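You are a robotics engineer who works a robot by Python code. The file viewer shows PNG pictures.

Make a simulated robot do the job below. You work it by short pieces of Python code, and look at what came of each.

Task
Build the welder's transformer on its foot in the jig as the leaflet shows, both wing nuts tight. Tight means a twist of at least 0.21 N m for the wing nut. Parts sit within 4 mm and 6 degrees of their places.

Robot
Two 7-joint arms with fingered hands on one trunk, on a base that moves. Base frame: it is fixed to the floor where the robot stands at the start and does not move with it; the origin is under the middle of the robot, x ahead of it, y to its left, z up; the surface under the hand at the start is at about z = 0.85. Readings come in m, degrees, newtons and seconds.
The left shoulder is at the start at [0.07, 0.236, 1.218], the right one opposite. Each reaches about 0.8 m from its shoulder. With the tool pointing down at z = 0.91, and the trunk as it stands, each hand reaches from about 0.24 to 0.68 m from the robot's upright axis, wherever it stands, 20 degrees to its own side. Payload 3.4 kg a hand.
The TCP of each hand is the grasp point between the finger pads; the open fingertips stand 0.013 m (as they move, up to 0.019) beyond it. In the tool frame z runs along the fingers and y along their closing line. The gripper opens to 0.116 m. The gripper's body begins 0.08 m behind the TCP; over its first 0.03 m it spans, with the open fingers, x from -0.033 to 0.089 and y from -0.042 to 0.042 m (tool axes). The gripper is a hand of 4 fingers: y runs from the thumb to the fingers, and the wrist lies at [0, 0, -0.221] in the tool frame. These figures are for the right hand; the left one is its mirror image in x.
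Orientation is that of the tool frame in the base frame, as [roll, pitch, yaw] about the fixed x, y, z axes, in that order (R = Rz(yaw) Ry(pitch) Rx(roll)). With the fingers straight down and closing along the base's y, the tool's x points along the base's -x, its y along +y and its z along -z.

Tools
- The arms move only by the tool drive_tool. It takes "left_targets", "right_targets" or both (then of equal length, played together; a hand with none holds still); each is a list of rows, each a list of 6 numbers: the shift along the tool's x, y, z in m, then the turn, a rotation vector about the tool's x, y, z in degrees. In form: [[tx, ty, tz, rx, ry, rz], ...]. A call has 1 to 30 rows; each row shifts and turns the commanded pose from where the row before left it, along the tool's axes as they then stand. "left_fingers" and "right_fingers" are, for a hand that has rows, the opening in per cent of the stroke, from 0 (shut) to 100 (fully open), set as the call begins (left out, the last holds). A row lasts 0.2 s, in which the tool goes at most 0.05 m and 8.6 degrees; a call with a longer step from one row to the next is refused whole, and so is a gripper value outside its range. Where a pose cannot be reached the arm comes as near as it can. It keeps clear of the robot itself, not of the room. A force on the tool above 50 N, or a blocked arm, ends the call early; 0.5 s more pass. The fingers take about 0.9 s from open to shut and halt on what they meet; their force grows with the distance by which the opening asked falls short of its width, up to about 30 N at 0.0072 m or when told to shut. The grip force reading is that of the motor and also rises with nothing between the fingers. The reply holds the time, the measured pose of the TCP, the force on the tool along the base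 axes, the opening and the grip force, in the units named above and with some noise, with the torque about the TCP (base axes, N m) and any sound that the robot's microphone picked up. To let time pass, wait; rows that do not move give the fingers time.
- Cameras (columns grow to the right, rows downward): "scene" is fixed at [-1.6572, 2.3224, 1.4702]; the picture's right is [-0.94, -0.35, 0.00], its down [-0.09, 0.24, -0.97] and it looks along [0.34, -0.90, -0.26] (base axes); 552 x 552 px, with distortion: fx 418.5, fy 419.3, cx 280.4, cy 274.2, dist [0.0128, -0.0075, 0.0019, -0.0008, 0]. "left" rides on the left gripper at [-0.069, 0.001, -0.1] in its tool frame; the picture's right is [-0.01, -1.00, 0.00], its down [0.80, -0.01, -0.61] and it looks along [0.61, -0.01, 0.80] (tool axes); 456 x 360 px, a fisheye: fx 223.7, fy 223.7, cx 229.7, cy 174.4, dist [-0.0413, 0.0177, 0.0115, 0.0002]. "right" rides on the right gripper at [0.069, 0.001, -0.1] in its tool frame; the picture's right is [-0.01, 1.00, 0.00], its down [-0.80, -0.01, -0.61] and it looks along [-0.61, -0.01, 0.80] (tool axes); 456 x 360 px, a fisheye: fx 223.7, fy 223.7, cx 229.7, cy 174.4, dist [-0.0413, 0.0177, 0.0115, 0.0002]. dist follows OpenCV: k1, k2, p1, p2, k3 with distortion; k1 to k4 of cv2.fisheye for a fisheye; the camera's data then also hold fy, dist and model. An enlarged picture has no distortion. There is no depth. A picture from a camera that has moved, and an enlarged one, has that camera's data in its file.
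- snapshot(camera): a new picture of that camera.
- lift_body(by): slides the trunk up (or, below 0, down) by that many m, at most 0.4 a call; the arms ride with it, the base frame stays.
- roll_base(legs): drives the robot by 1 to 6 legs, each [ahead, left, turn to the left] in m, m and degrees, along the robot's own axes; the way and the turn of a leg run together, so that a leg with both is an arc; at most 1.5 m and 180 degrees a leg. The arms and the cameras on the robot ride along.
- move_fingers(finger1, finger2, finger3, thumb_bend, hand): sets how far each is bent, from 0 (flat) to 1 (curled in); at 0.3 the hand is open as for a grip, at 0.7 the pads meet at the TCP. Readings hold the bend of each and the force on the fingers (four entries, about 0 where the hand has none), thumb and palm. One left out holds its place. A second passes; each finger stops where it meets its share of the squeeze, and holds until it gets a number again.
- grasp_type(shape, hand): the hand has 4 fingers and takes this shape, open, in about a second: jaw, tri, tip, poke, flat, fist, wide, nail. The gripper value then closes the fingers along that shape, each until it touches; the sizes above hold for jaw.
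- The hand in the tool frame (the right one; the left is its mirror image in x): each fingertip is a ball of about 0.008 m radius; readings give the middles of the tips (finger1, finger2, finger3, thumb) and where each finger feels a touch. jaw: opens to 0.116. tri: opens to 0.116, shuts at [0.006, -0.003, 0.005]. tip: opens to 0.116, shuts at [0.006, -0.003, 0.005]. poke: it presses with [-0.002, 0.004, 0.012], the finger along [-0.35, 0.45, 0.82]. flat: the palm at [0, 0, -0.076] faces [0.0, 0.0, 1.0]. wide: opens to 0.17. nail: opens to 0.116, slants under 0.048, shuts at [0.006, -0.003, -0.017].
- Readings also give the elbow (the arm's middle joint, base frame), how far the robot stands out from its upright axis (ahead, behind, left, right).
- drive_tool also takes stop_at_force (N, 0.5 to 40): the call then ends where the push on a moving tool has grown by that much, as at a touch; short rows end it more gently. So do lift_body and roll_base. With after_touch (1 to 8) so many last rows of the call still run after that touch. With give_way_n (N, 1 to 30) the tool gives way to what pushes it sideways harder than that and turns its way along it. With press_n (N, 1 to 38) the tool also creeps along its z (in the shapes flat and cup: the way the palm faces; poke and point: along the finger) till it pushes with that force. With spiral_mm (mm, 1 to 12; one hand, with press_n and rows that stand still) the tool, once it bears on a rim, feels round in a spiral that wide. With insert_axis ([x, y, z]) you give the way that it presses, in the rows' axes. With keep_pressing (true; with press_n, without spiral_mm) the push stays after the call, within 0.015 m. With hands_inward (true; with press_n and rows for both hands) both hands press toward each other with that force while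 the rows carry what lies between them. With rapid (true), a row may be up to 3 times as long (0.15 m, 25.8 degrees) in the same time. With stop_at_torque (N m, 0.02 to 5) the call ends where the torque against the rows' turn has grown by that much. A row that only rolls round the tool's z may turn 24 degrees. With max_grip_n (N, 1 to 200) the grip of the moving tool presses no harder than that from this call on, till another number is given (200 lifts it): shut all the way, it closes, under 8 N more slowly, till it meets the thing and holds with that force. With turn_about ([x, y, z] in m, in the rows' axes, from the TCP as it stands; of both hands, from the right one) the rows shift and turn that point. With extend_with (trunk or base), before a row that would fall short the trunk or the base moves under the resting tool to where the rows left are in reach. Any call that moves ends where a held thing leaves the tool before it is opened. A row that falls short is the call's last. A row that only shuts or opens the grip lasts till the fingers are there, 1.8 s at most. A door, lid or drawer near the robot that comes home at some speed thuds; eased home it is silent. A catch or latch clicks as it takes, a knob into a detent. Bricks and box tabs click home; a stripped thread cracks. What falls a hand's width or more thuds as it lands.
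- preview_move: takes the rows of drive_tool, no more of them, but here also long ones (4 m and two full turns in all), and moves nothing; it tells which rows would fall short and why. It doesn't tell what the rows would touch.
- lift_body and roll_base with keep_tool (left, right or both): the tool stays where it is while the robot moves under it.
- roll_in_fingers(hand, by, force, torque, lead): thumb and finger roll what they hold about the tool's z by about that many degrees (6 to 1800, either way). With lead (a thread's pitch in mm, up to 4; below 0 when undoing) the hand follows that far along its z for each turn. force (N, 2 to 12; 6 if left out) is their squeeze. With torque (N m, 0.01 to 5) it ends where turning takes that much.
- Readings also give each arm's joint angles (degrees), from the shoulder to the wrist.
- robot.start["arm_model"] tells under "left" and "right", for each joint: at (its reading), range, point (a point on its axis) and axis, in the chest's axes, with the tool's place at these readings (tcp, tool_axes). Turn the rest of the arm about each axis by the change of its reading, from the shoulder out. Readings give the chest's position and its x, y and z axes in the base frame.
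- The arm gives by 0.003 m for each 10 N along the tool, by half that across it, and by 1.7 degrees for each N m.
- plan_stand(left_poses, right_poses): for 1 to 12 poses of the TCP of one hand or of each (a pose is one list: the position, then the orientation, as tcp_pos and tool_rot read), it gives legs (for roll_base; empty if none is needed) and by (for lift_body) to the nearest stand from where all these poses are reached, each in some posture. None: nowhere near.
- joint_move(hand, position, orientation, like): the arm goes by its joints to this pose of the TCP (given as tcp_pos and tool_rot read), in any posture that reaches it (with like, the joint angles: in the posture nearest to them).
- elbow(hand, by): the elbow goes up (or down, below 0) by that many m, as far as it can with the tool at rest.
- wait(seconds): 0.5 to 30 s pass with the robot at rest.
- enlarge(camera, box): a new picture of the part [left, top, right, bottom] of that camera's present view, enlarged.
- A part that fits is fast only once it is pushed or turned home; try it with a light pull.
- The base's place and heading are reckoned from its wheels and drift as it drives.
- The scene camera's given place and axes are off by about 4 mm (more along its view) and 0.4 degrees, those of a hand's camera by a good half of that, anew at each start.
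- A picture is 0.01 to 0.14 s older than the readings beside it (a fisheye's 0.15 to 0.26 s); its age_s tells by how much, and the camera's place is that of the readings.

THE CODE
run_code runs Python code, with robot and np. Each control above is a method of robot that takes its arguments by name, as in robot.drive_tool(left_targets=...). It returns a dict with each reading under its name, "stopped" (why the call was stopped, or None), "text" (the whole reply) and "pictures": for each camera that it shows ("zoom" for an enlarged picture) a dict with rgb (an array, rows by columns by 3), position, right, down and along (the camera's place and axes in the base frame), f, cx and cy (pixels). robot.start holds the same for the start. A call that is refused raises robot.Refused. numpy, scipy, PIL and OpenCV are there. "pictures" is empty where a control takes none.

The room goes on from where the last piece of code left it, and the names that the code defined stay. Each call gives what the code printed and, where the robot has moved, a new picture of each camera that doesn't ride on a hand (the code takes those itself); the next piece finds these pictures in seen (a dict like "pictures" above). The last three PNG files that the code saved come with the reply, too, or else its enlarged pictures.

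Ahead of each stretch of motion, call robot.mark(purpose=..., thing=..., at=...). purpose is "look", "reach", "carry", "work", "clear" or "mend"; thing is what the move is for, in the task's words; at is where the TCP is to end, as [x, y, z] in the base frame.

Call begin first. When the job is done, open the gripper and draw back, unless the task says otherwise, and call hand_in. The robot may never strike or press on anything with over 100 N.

Request:
begin()

```text
The code runs in /workdir/runs/start0.
t: 0.0
left_tcp_pos: [0.4666, 0.078, 1.1133]
left_tool_rot: [-180.0, -0.2, 180.0]
left_wrist_force: [-0.3, -0.8, -1.0]
left_wrist_torque: [-0.01, -0.02, 0.01]
left_grip_width: 0.1158
left_grip_force: 0.0
left_shape: jaw
left_bend: [0.3, 0.3, 0.3, 0.3]
left_finger forces: [0.0, 0.0, 0.1, 0.1, 0.0, 0.0]
left_fingertips: [[-0.0194, 0.066, 0.0059], [0.0194, 0.0664, 0.0041], [0.0185, -0.0664, 0.0049], [-0.019, -0.0661, 0.0048]]
left_joint angles: [104.6, 27.8, -87.6, 92.3, -76.7, 98.6, -24.2]
left_elbow: [0.3181, 0.3411, 1.2834]
right_tcp_pos: [0.3503, -0.2146, 1.1716]
right_tool_rot: [180.0, 0.0, -180.0]
right_wrist_force: [0.5, -0.7, 0.4]
right_wrist_torque: [0.03, 0.03, 0.03]
right_grip_width: 0.116
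right_grip_force: 0.0
right_shape: jaw
right_bend: [0.3, 0.3, 0.3, 0.3]
right_finger forces: [0.0, 0.0, 0.1, 0.0, 0.0, 0.0]
right_fingertips: [[0.0189, 0.0658, 0.0045], [-0.0191, 0.0665, 0.005], [-0.0185, -0.0653, 0.005], [0.0182, -0.066, 0.0053]]
right_joint angles: [-3.4, 140.9, 27.5, 122.2, -36.8, 77.6, 130.8]
right_elbow: [0.1061, -0.3971, 1.4354]
trunk travel left (down, up): [-0.725, 0.215]
robot x, y, heading: [-0.0007, -0.0014, -0.2]
stands out: [0.564, 0.263, 0.401, 0.474]
chest position: [0.0039, -0.0011, 1.2194]
chest axes: [[1.0, 0.0, -0.0024], [0.0, 1.0, 0.0004], [0.0024, -0.0004, 1.0]]
at 0 s; pictures: scene
```

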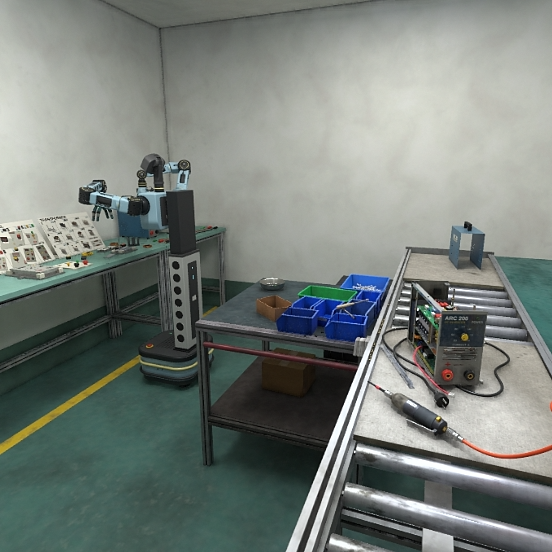

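```python
from PIL import Image
import json
def save(p,name,scale=1):
    im=Image.fromarray(np.asarray(p['rgb']).astype('uint8'))
    if scale!=1: im=im.resize((int(im.width*scale),int(im.height*scale)),Image.LANCZOS)
    im.save(name)
print(robot.start.keys())
L=robot.snapshot(camera='left');R=robot.snapshot(camera='right')
print(L['text']); print(L['pictures'].keys())
pl=L['pictures']['left'];pr=R['pictures']['right']
print({k:v for k,v in pl.items() if k!='rgb'})
print({k:v for k,v in pr.items() if k!='rgb'})
save(pl,'l.png',2);save(pr,'r.png',2)
z=robot.enlarge(camera='scene',box=[0,170,170,310]);
print(z['pictures'].keys(), z['text'])
save(z['pictures']['zoom'],'z.png')
print(robot.start['arm_model'])
```

```text
dict_keys(['stopped', 'text', 't', 'left_tcp_pos', 'left_tool_rot', 'left_wrist_force', 'left_wrist_torque', 'left_grip_width', 'left_grip_force', 'left_shape', 'left_bend', 'left_finger forces', 'left_fingertips', 'left_joint angles', 'left_elbow', 'right_tcp_pos', 'right_tool_rot', 'right_wrist_force', 'right_wrist_torque', 'right_grip_width', 'right_grip_force', 'right_shape', 'right_bend', 'right_finger forces', 'right_fingertips', 'right_joint angles', 'right_elbow', 'trunk travel left (down, up)', 'robot x, y, heading', 'stands out', 'chest position', 'chest axes', 'pictures', 'arm_model'])
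taken
dict_keys(['left'])
{'position': array([0.5371, 0.0781, 1.2129]), 'right': array([ 1.e-02, -1.e+00,  8.e-04]), 'down': array([-0.7948, -0.0074,  0.6069]), 'along': array([-0.6068, -0.0067, -0.7949]), 'f': 223.7, 'cx': 229.7, 'cy': 174.4, 'fy': 223.7, 'dist': array([-0.0413,  0.0177,  0.0115,  0.0002]), 'model': 'fisheye', 'age_s': 0.25}
{'position': array([ 0.2823, -0.2146,  1.2725]), 'right': array([0.0082, 1.    , 0.0016]), 'down': array([ 0.7952, -0.0074,  0.6064]), 'along': array([ 0.6064, -0.0037, -0.7952]), 'f': 223.7, 'cx': 229.7, 'cy': 174.4, 'fy': 223.7, 'dist': array([-0.0413,  0.0177,  0.0115,  0.0002]), 'model': 'fisheye', 'age_s': 0.188}
dict_keys(['zoom']) 3.27 times; it has an f, cx and cy of its own
{'left': {'at': [104.6, 27.83, -87.57, 92.27, -76.68, 98.58, -24.25], 'range': [[-66.0, 170.0], [-23.0, 147.0], [-147.0, 147.0], [2.0, 144.0], [-164.0, 164.0], [-115.0, 115.0], [-172.0, 172.0]], 'point': [[0.0671, 0.1697, 0.0002], [0.0671, 0.2366, 0.0001], [0.1373, 0.275, 0.0186], [0.3136, 0.339, 0.0662], [0.378, 0.2639, 0.0875], [0.4618, 0.0779, 0.1187], [0.462, 0.0778, 0.0637]], 'axis': [[0.0, -1.0, 0.0004], [-0.2545, 0.0004, 0.9671], [-0.8552, -0.467, -0.2248], [0.2734, -0.038, -0.9611], [-0.4061, 0.9013, -0.1511], [0.9115, 0.4112, 0.0033], [-0.0038, 0.0004, 1.0]], 'slides': [False, False, False, False, False, False, False], 'tcp': [0.4627, 0.0778, -0.1027], 'tool_axes': [[-1.0, -0.0006, -0.0038], [-0.0006, 1.0, -0.0004], [0.0038, -0.0004, -1.0]]}, 'right': {'at': [-3.4, 140.92, 27.45, 122.23, -36.84, 77.64, 130.83], 'range': [[-66.0, 170.0], [-23.0, 147.0], [-147.0, 147.0], [2.0, 144.0], [-164.0, 164.0], [-115.0, 115.0], [-172.0, 172.0]], 'point': [[0.0671, -0.1686, 0.0003], [0.0671, -0.2355, 0.0004], [0.0707, -0.2872, 0.064], [0.105, -0.3976, 0.2193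], [0.1918, -0.3453, 0.2213], [0.3445, -0.2135, 0.1778], [0.3447, -0.2135, 0.1228]], 'axis': [[0.0, -1.0, 0.0004], [-0.9984, 0.0, 0.0569], [0.0442, -0.63, 0.7753], [-0.4285, 0.6891, 0.5844], [0.7399, 0.6388, -0.2108], [-0.6539, 0.7566, -0.0021], [0.004, 0.0006, -1.0]], 'slides': [False, False, False, False, False, False, False], 'tcp': [0.3453, -0.2134, -0.0437], 'tool_axes': [[-1.0, -0.0001, -0.004], [-0.0001, 1.0, 0.0006], [0.004, 0.0006, -1.0]]}}
at 0 s; pictures: l.png, r.png, z.png
```

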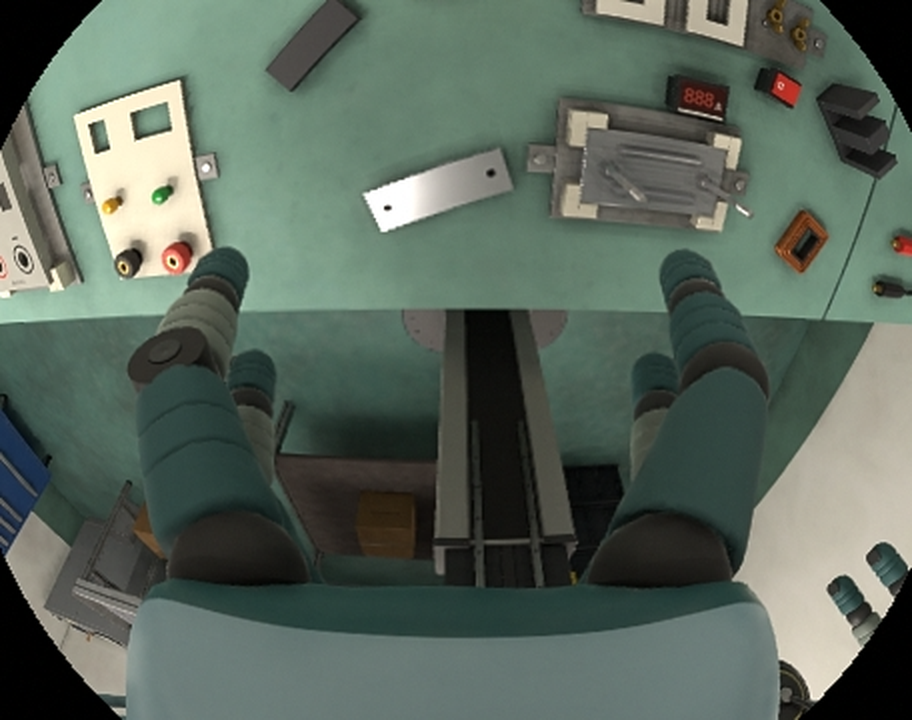

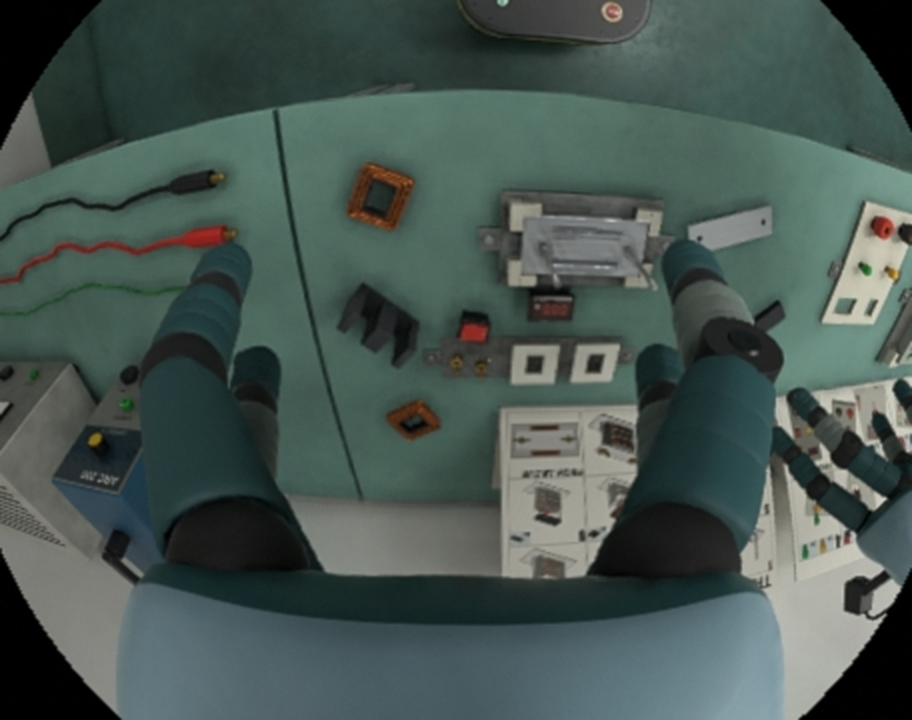

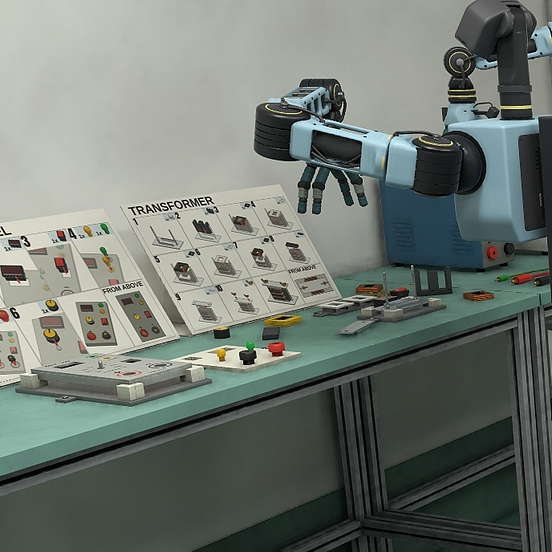

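```python
z=robot.enlarge(camera='scene',box=[34,222,110,280]);save(z['pictures']['zoom'],'z1.png',2)
print(z['pictures']['zoom']['rgb'].shape)
z=robot.enlarge(camera='right',box=[240,195,340,295]);save(z['pictures']['zoom'],'z2.png',2)
print(z['pictures']['zoom']['rgb'].shape)
z=robot.enlarge(camera='right',box=[160,70,350,230]);save(z['pictures']['zoom'],'z3.png',2)
```

```text
(552, 552, 3)
(456, 456, 3)
at 0 s; pictures: z1.png, z2.png, z3.png
```

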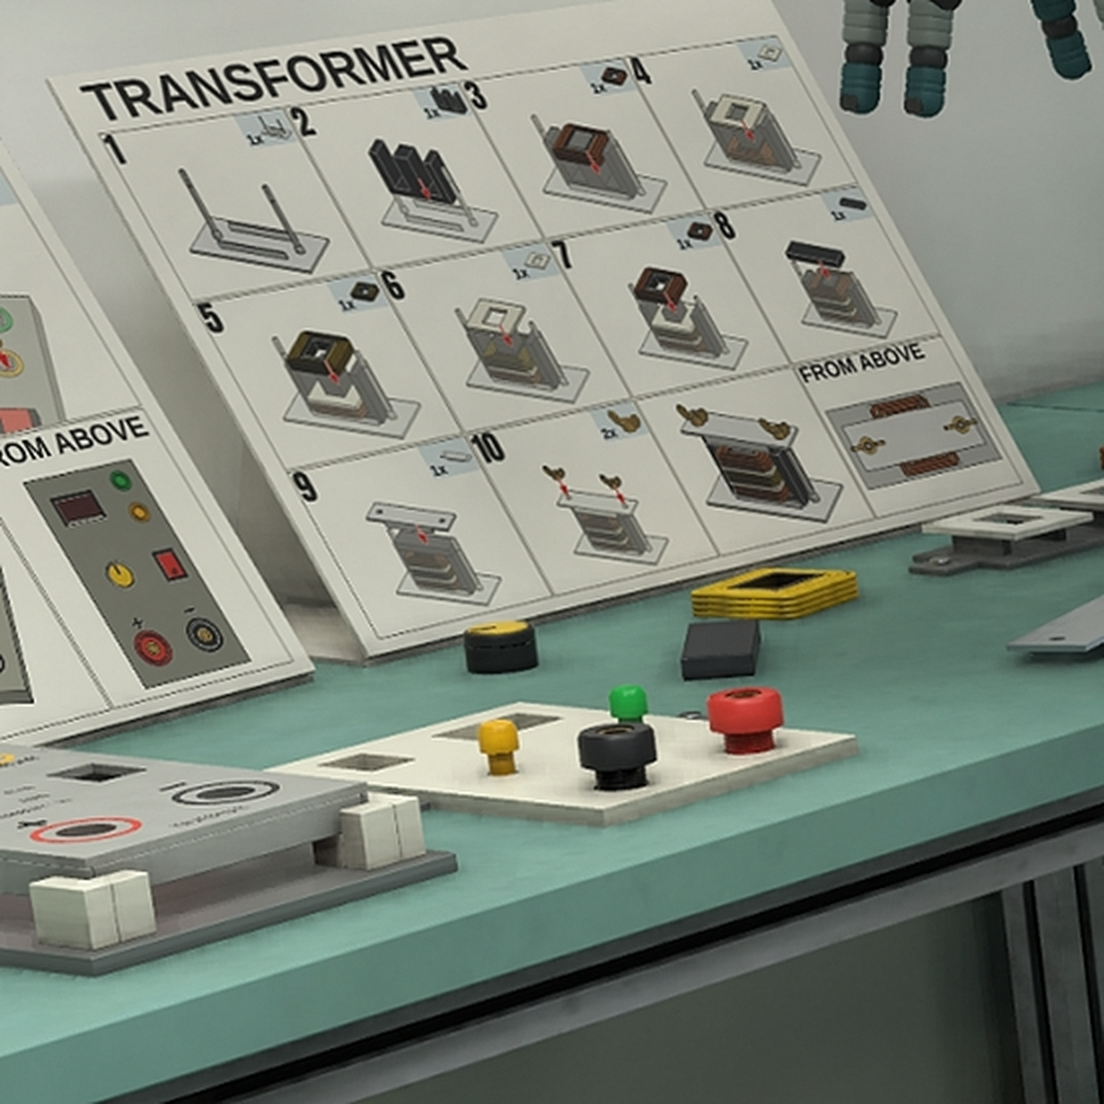

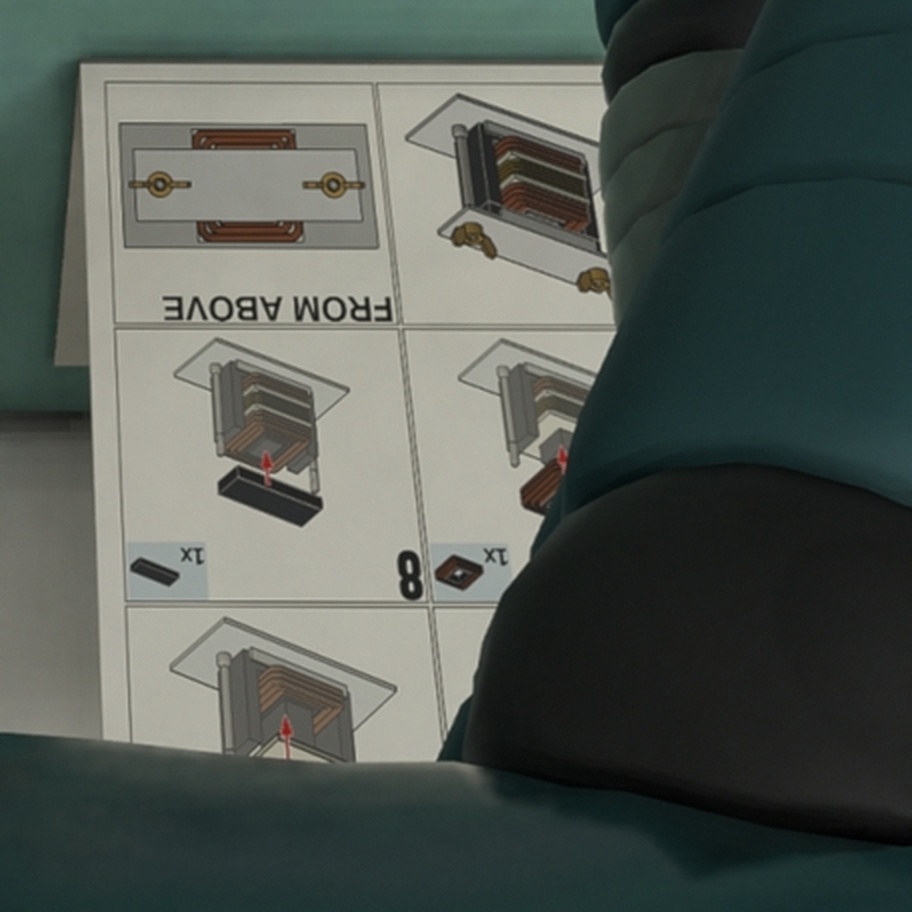

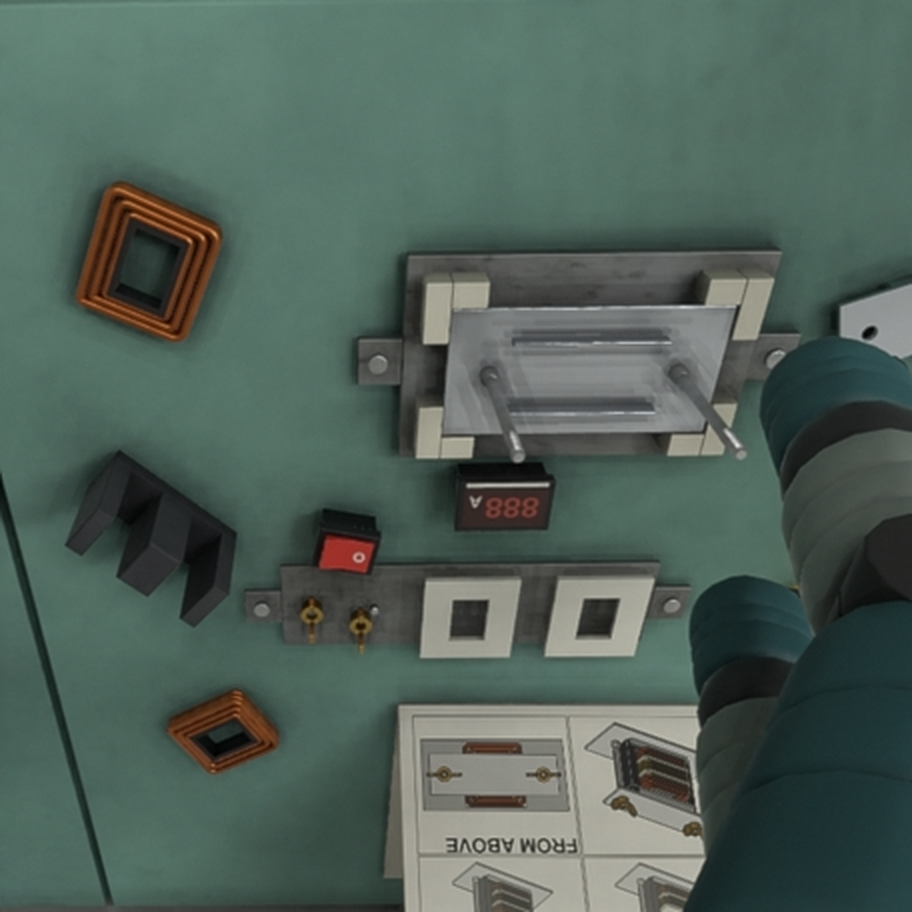

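```python
z=robot.enlarge(camera='scene',box=[38,228,74,252]);save(z['pictures']['zoom'],'z1.png',2)
z=robot.enlarge(camera='scene',box=[66,222,102,250]);save(z['pictures']['zoom'],'z2.png',2)
z=robot.enlarge(camera='scene',box=[52,242,106,272]);save(z['pictures']['zoom'],'z3.png',2)
```

```text
at 0 s; pictures: z1.png, z2.png, z3.png
```

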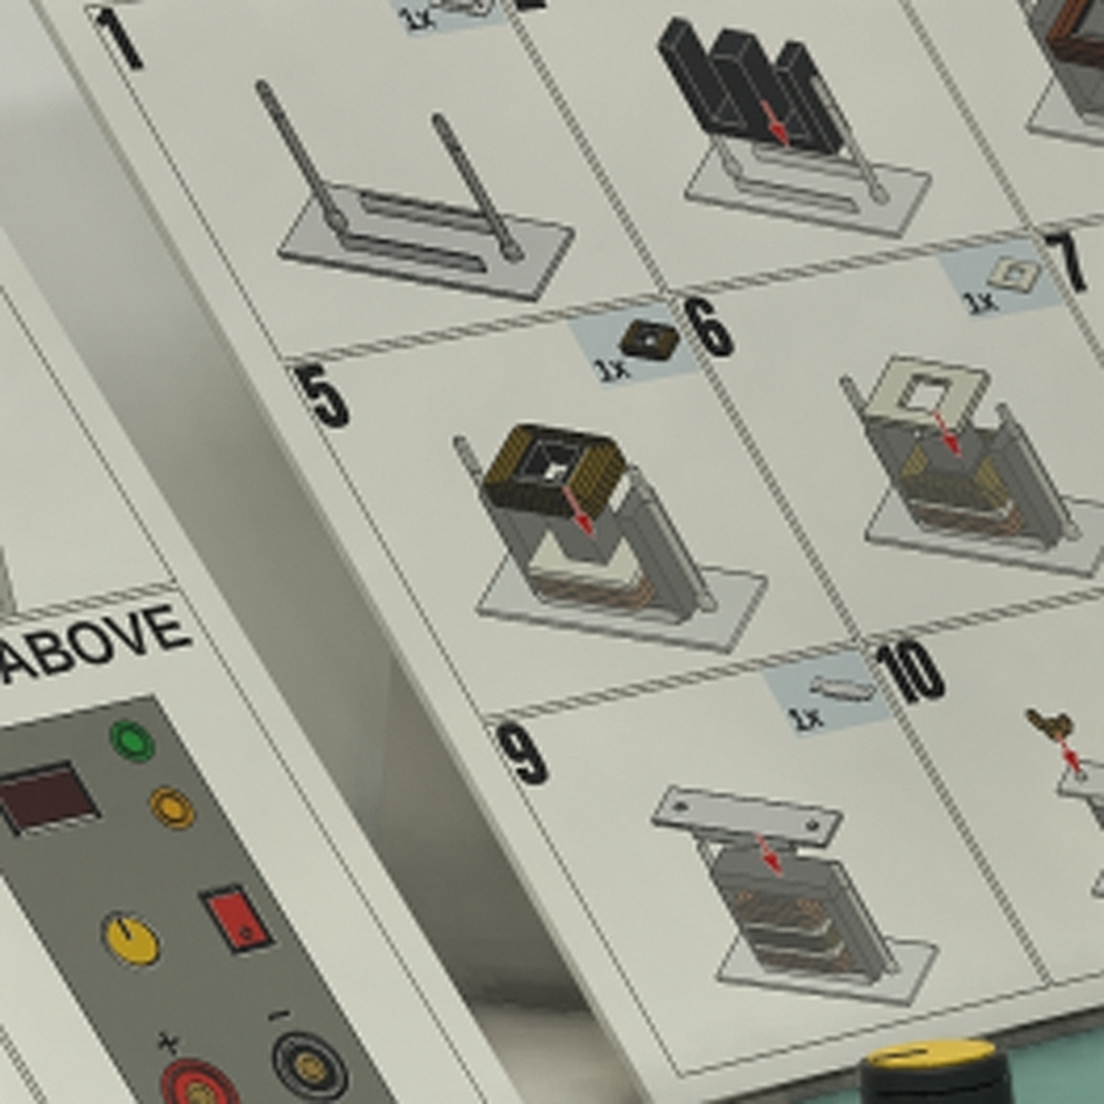

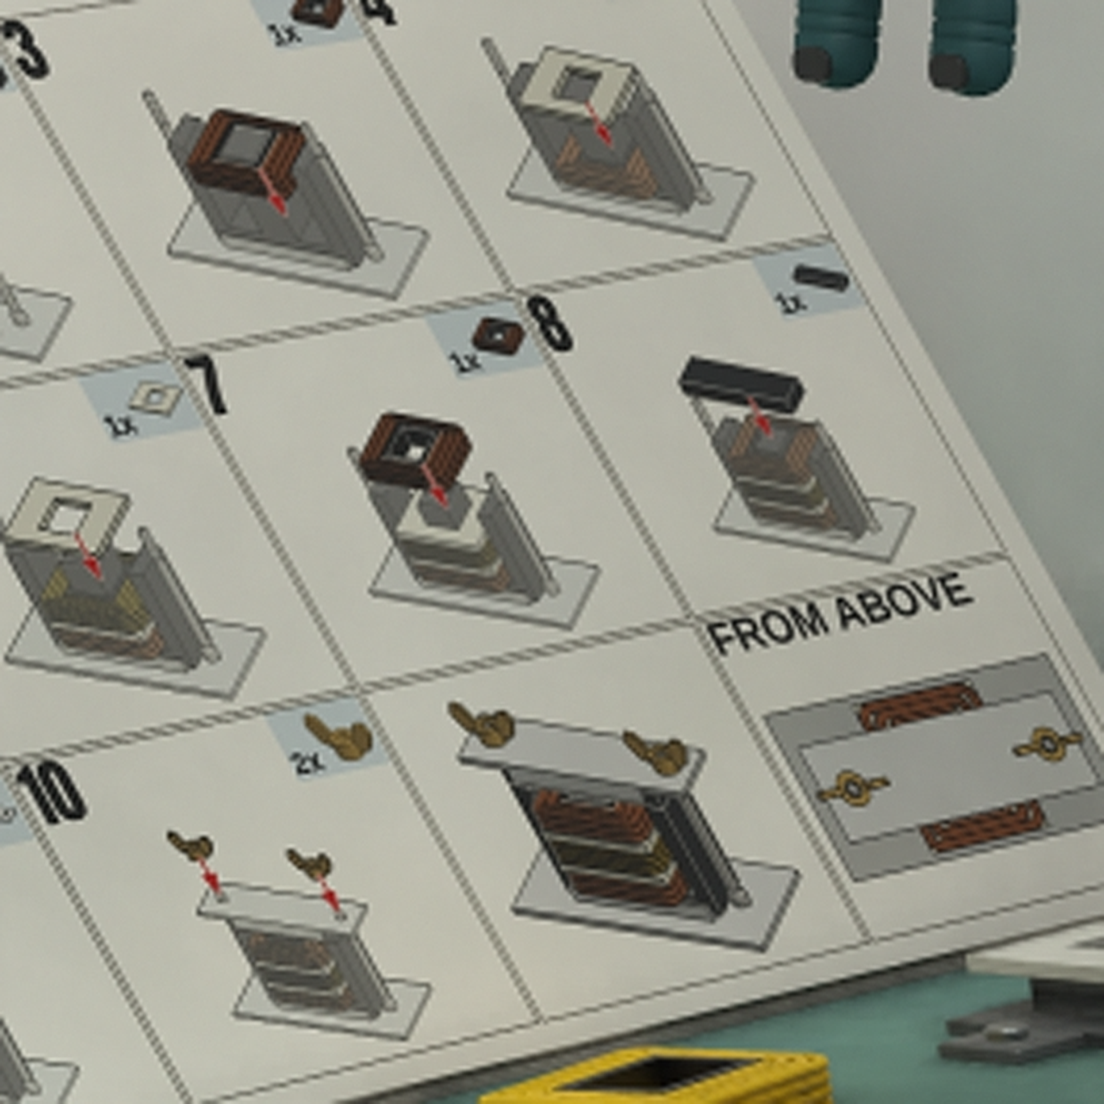

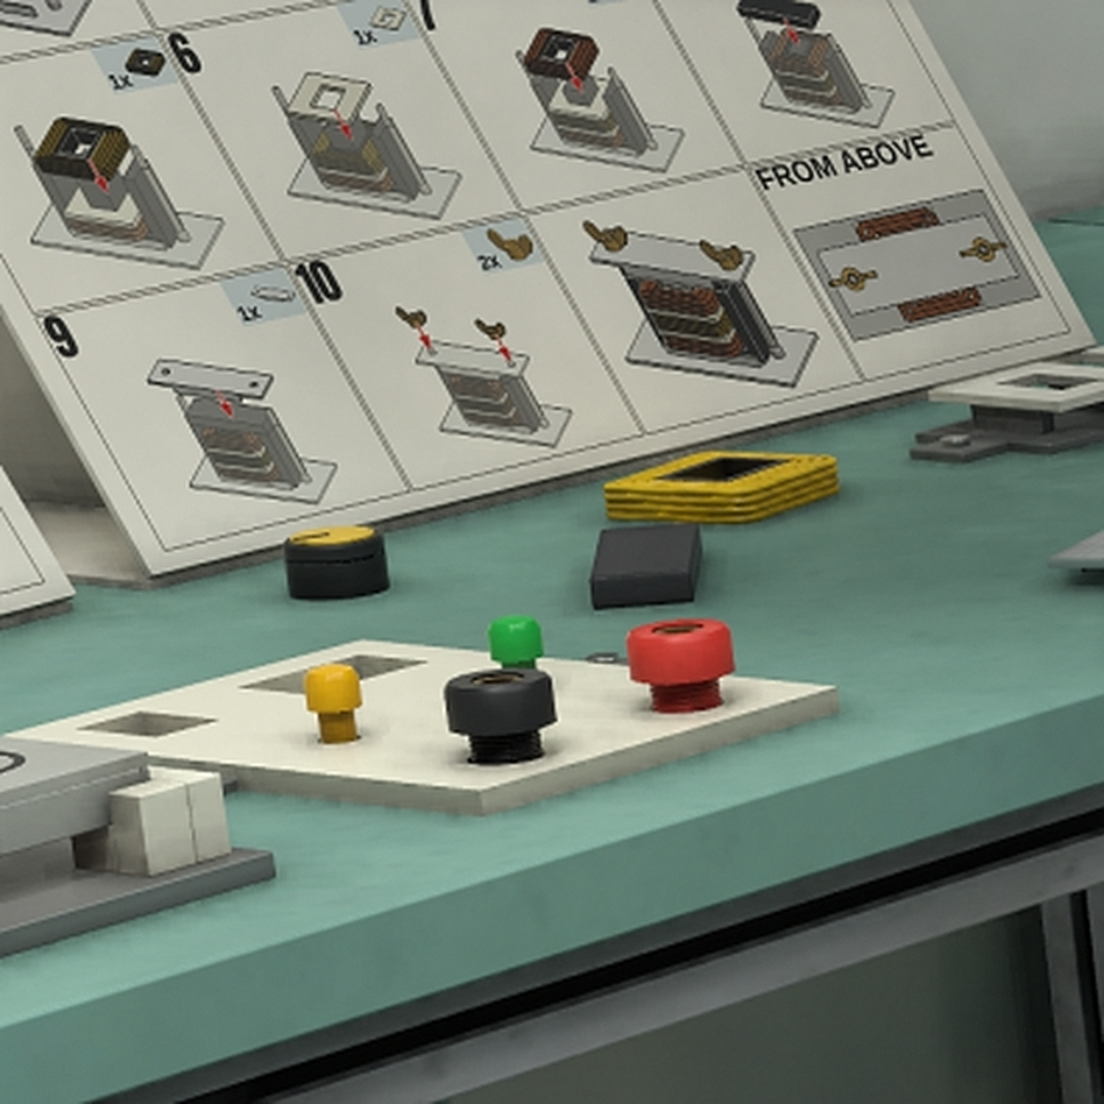

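```python
z=robot.enlarge(camera='scene',box=[90,235,156,280]);save(z['pictures']['zoom'],'z1.png',2)
z=robot.enlarge(camera='left',box=[260,0,450,140]);save(z['pictures']['zoom'],'z2.png',2)
z=robot.enlarge(camera='left',box=[120,0,290,140]);save(z['pictures']['zoom'],'z3.png',2)
```

```text
at 0 s; pictures: z1.png, z2.png, z3.png
```

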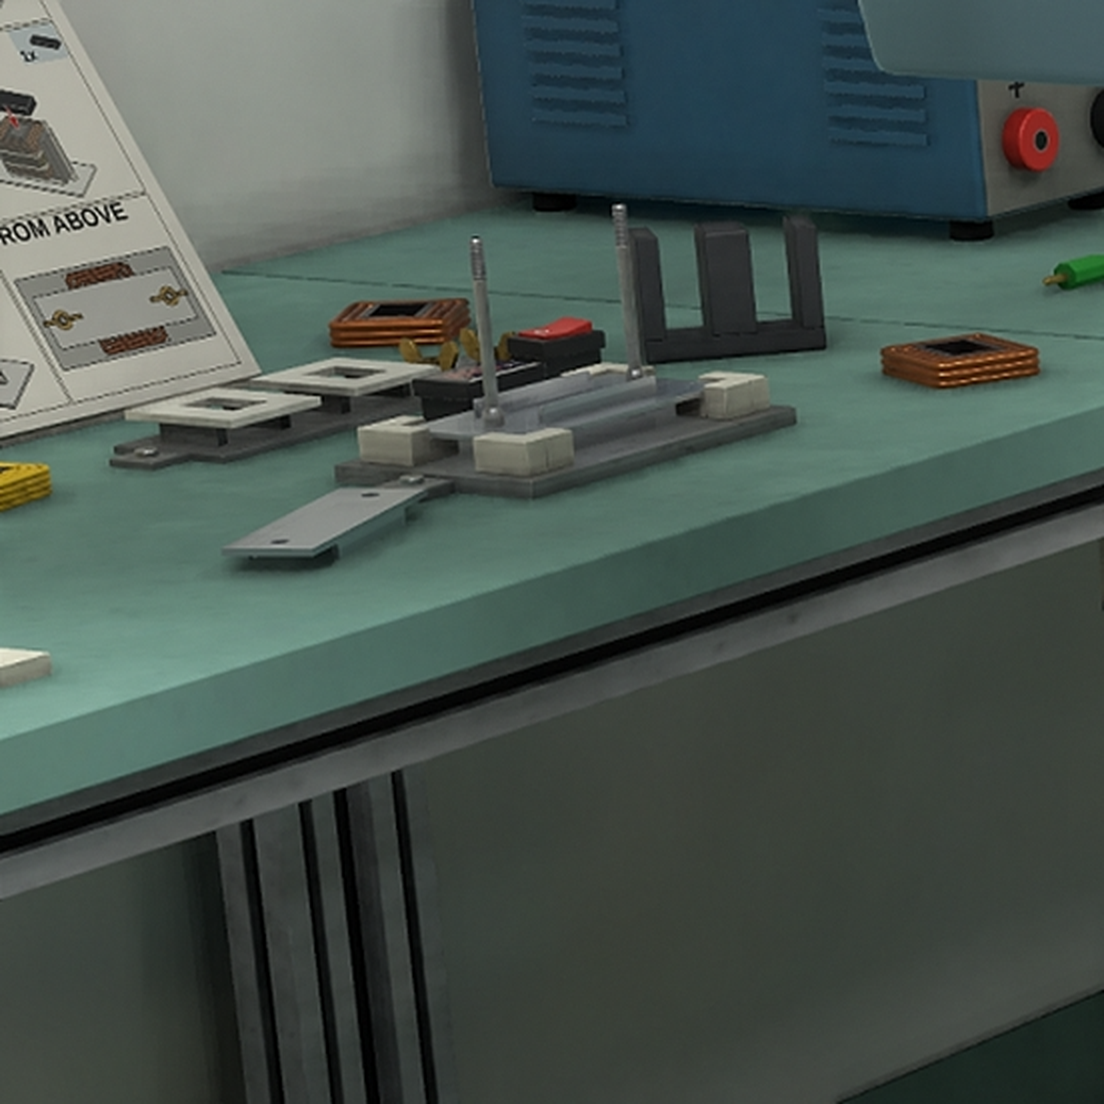

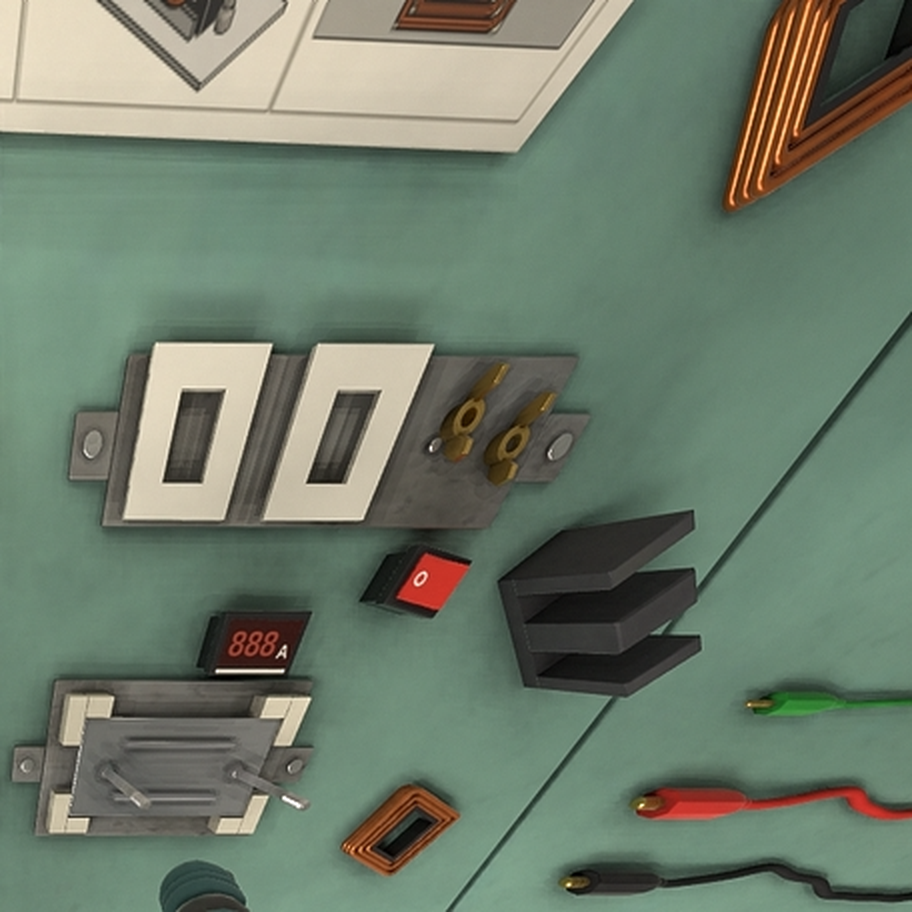

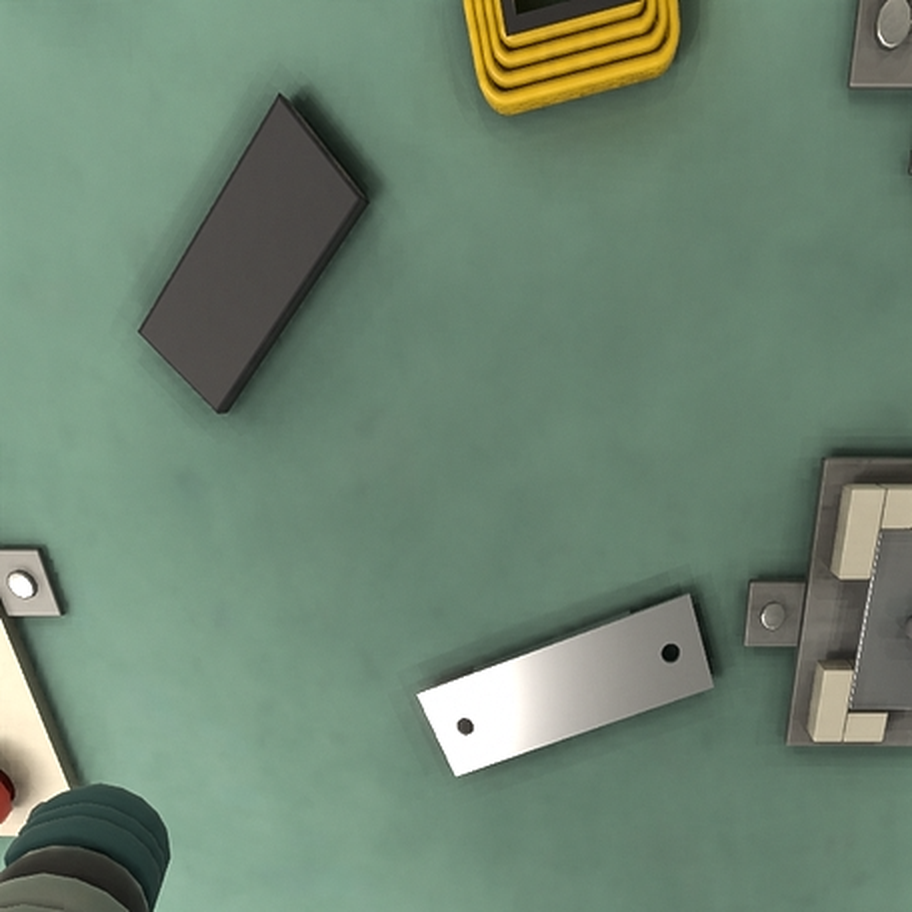

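```python
import cv2
from PIL import ImageDraw
from scipy.spatial.transform import Rotation as Rot
np.set_printoptions(precision=4,suppress=True,linewidth=160)
def axes(p):
    A=np.array([p['right'],p['down'],p['along']],float)
    U,S,Vt=np.linalg.svd(A); return U@Vt
def proj(p,X):
    X=np.asarray(X,float); sh=X.shape[:-1]; X=X.reshape(-1,3)
    c=(X-p['position'])@axes(p).T
    fx=p['f']; fy=p.get('fy',fx); d=p.get('dist',None)
    if p.get('model')=='fisheye':
        r=np.hypot(c[:,0],c[:,1]); th=np.arctan2(r,c[:,2])
        td=th*(1+d[0]*th**2+d[1]*th**4+d[2]*th**6+d[3]*th**8)
        s=td/np.maximum(r,1e-9); u=c[:,0]*s; v=c[:,1]*s
    else:
        u=c[:,0]/c[:,2]; v=c[:,1]/c[:,2]
        if d is not None and len(d)==5:
            r2=u*u+v*v; k=1+d[0]*r2+d[1]*r2**2+d[4]*r2**3
            u,v=u*k+2*d[2]*u*v+d[3]*(r2+2*u*u), v*k+d[2]*(r2+2*v*v)+2*d[3]*u*v
    return np.stack([u*fx+p['cx'],v*fy+p['cy']],-1).reshape(sh+(2,))
def ray(p,uv):
    fx=p['f']; fy=p.get('fy',fx); d=p.get('dist',None)
    u=(uv[0]-p['cx'])/fx; v=(uv[1]-p['cy'])/fy
    if p.get('model')=='fisheye':
        td=np.hypot(u,v); th=td
        for i in range(30): th=td/(1+d[0]*th**2+d[1]*th**4+d[2]*th**6+d[3]*th**8)
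        c=np.array([u/td*np.sin(th),v/td*np.sin(th),np.cos(th)])
    else:
        if d is not None and len(d)==5:
            q=cv2.undistortPoints(np.array([[[u,v]]],float),np.eye(3),np.array(d,float))[0,0]; u,v=q
        c=np.array([u,v,1.]); c/=np.linalg.norm(c)
    return c@axes(p)
def onz(p,uv,z):
    r=ray(p,uv); return p['position']+r*(z-p['position'][2])/r[2]
def tri(obs):
    A=np.zeros((3,3));b=np.zeros(3)
    for p,uv in obs:
        r=ray(p,uv); M=np.eye(3)-np.outer(r,r); A+=M; b+=M@p['position']
    X=np.linalg.solve(A,b)
    return X,[round(1000*np.linalg.norm(np.cross(X-p['position'],ray(p,uv))),2) for p,uv in obs]
def zoom(cam,box):
    return robot.enlarge(camera=cam,box=[int(round(b)) for b in box])['pictures']['zoom']
def snap(cam):
    return robot.snapshot(camera=cam)['pictures'][cam]
def ortho(p,c,z,half,n=900,grid=0.01,name=None,gain=1.0):
    # top view: up = +x, left = +y
    s=np.linspace(half,-half,n)
    X=np.stack([c[0]+s[:,None]+0*s[None,:],c[1]+s[None,:]+0*s[:,None],np.full((n,n),z)],-1)
    uv=proj(p,X).astype('float32')
    im=cv2.remap(np.asarray(p['rgb']).astype('uint8'),uv[...,0],uv[...,1],cv2.INTER_CUBIC)
    if gain!=1: im=(255*(im/255.)**(1/gain)).astype('uint8')
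    I=Image.fromarray(im); D=ImageDraw.Draw(I,'RGBA')
    if grid:
        for k in np.arange(np.ceil((c[0]-half)/grid),(c[0]+half)/grid):
            r=(c[0]+half-k*grid)/(2*half)*(n-1); D.line([(0,r),(n,r)],fill=(255,255,0,50)); D.text((2,r),'%.3f'%(k*grid),fill=(255,255,0,255))
        for k in np.arange(np.ceil((c[1]-half)/grid),(c[1]+half)/grid):
            r=(c[1]+half-k*grid)/(2*half)*(n-1); D.line([(r,0),(r,n)],fill=(255,255,0,50)); D.text((r+2,2),'%.3f'%(k*grid),fill=(255,255,0,255))
    if name: I.save(name)
    return I
z=zoom('right',[160,70,350,230]); print({k:v for k,v in z.items() if k!='rgb'})
zR=z
zL=zoom('left',[260,0,450,140]); print({k:v for k,v in zL.items() if k!='rgb'})
zS=zoom('scene',[90,235,156,280]); print({k:v for k,v in zS.items() if k!='rgb'})
h=lambda u,v:((u+.5)/2-.5,(v+.5)/2-.5)
pts={'stud R top':[(zR,h(518,456)),(zL,h(303,803)),(zS,h(619,206))],
'stud L top':[(zR,h(740,452)),(zL,h(146,803)),(zS,h(476,238))],
'jig bolt R':[(zR,h(378,364)),(zL,h(294,766))],
'jig bolt L':[(zR,h(774,358)),(zL,h(26,763)),(zS,h(412,480))],
'rack bolt R':[(zR,h(262,610)),(zL,h(561,446))],
'rack bolt L':[(zR,h(672,606)),(zL,h(93,443)),(zS,h(145,452))],
'nut1':[(zR,h(311,613)),(zL,h(512,442))],
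'nut2':[(zR,h(361,624)),(zL,h(468,418))],
'leaf corner':[(zR,h(398,705)),(zL,h(517,151)),(zS,h(261,374))],
}
for k,o in pts.items(): print(k,tri(o),tri(o[:2]))
```

```text
{'position': array([ 0.2823, -0.2146,  1.2725]), 'right': array([0.0082, 1.    , 0.0016]), 'down': array([ 0.7952, -0.0074,  0.6064]), 'along': array([ 0.6064, -0.0037, -0.7952]), 'f': 446.9, 'cx': 158.0, 'cy': 292.8, 'age_s': 0.188}
{'position': array([0.5371, 0.0781, 1.2129]), 'right': array([ 0.01  , -1.    ,  0.0008]), 'down': array([-0.7948, -0.0074,  0.6069]), 'along': array([-0.6068, -0.0067, -0.7949]), 'f': 227.2, 'cx': -31.5, 'cy': 487.1, 'age_s': 0.25}
{'position': array([-1.6572,  2.3224,  1.4702]), 'right': array([-0.9357, -0.3528,  0.    ]), 'down': array([-0.0902,  0.2392, -0.9668]), 'along': array([ 0.341 , -0.9046, -0.2556]), 'f': 3522.6, 'cx': 1597.2, 'cy': 416.9, 'age_s': 0.04}
stud R top (array([ 0.4635, -0.1297,  0.9493]), [np.float64(3.31), np.float64(3.14), np.float64(4.52)]) (array([ 0.4613, -0.1319,  0.9487]), [np.float64(1.77), np.float64(1.77)])
stud L top (array([ 0.4626, -0.0397,  0.9499]), [np.float64(2.84), np.float64(3.02), np.float64(4.43)]) (array([ 0.4604, -0.0419,  0.9495]), [np.float64(1.31), np.float64(1.31)])
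jig bolt R (array([ 0.4606, -0.1843,  0.8573]), [np.float64(1.58), np.float64(1.58)]) (array([ 0.4606, -0.1843,  0.8573]), [np.float64(1.58), np.float64(1.58)])
jig bolt L (array([0.4623, 0.0128, 0.8552]), [np.float64(2.75), np.float64(3.02), np.float64(4.15)]) (array([0.4604, 0.0111, 0.8547]), [np.float64(1.76), np.float64(1.76)])
rack bolt R (array([ 0.6167, -0.2489,  0.8559]), [np.float64(0.83), np.float64(0.83)]) (array([ 0.6167, -0.2489,  0.8559]), [np.float64(0.83), np.float64(0.83)])
rack bolt L (array([ 0.6189, -0.0017,  0.853 ]), [np.float64(1.34), np.float64(3.96), np.float64(4.25)]) (array([ 0.6158, -0.0037,  0.8555]), [np.float64(1.43), np.float64(1.43)])
nut1 (array([ 0.6171, -0.2196,  0.8587]), [np.float64(0.74), np.float64(0.74)]) (array([ 0.6171, -0.2196,  0.8587]), [np.float64(0.74), np.float64(0.74)])
nut2 (array([ 0.6245, -0.1897,  0.8604]), [np.float64(0.76), np.float64(0.76)]) (array([ 0.6245, -0.1897,  0.8604]), [np.float64(0.76), np.float64(0.76)])
leaf corner (array([ 0.7023, -0.1621,  0.852 ]), [np.float64(1.61), np.float64(4.1), np.float64(5.1)]) (array([ 0.6987, -0.1635,  0.8537]), [np.float64(1.16), np.float64(1.16)])
at 0 s; pictures: 014_zoom.png, 015_zoom.png, 016_zoom.png
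```

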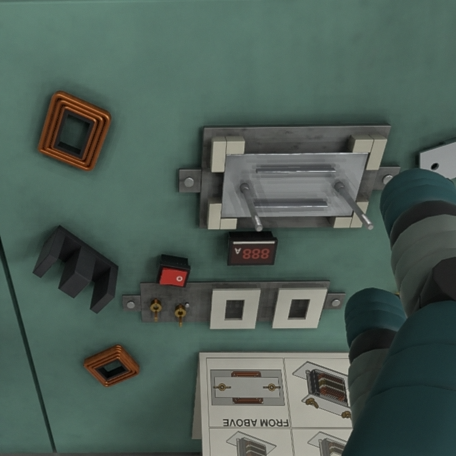

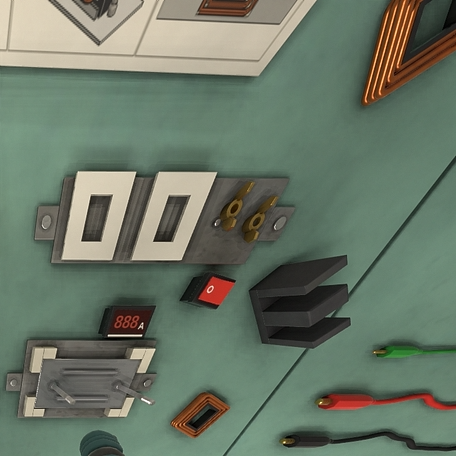

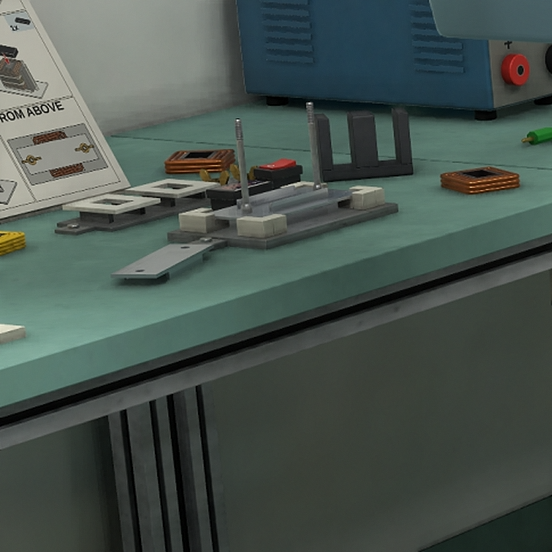

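```python
def look(cam,X,half,base=None,minpx=None):
    if base is None: base=snap(cam)
    X=np.array(X,float)
    P=np.array([X+half*np.array(d) for d in [(1,0,0),(-1,0,0),(0,1,0),(0,-1,0),(0,0,.8),(0,0,-.8)]])
    uv=proj(base,P); lo=uv.min(0); hi=uv.max(0); c=(lo+hi)/2; s=max((hi-lo).max()/2,minpx or 10)
    H,W=base['rgb'].shape[:2]
    box=[max(0,c[0]-s),max(0,c[1]-s),min(W,c[0]+s),min(H,c[1]+s)]
    return zoom(cam,box)
def show(ps,name,sc=2,gain=1.0):
    ims=[np.asarray(p['rgb'] if isinstance(p,dict) else p).astype('uint8') for p in ps]
    if gain!=1: ims=[(255*(i/255.)**(1/gain)).astype('uint8') for i in ims]
    ims=[Image.fromarray(i).resize((int(i.shape[1]*sc),int(i.shape[0]*sc)),Image.LANCZOS) for i in ims]
    W=sum(i.width for i in ims);H=max(i.height for i in ims)
    I=Image.new('RGB',(W,H));x=0
    for i in ims: I.paste(i,(x,0)); x+=i.width
    I.save(name)
base0={c:snap(c) for c in ['left','right','scene']}
objs={'jig':([0.461,-0.087,0.90],0.08),'E':([0.59,-0.30,0.88],0.06),'coilA':([0.42,-0.29,0.86],0.04),'coilB':([0.72,-0.29,0.86],0.04),
'nuts':([0.62,-0.205,0.862],0.035),'spacers':([0.616,-0.09,0.865],0.07),'plate':([0.45,0.08,0.86],0.07),'I':([0.57,0.17,0.86],0.05),'yellow':([0.63,0.06,0.86],0.04)}
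V0={}
for k,(X,hf) in objs.items():
    for c in base0:
        try: V0[k,c]=look(c,X,hf,base0[c])
        except Exception as e: print(k,c,e)
show([V0['jig','right']],'a.png',2,1.3);show([V0['jig','left']],'b.png',2,1.3);show([V0['jig','scene']],'c.png',2,1.3)
```

```text
coilB left -4 is not a number from 0 to 360
at 0 s; pictures: a.png, b.png, c.png
```

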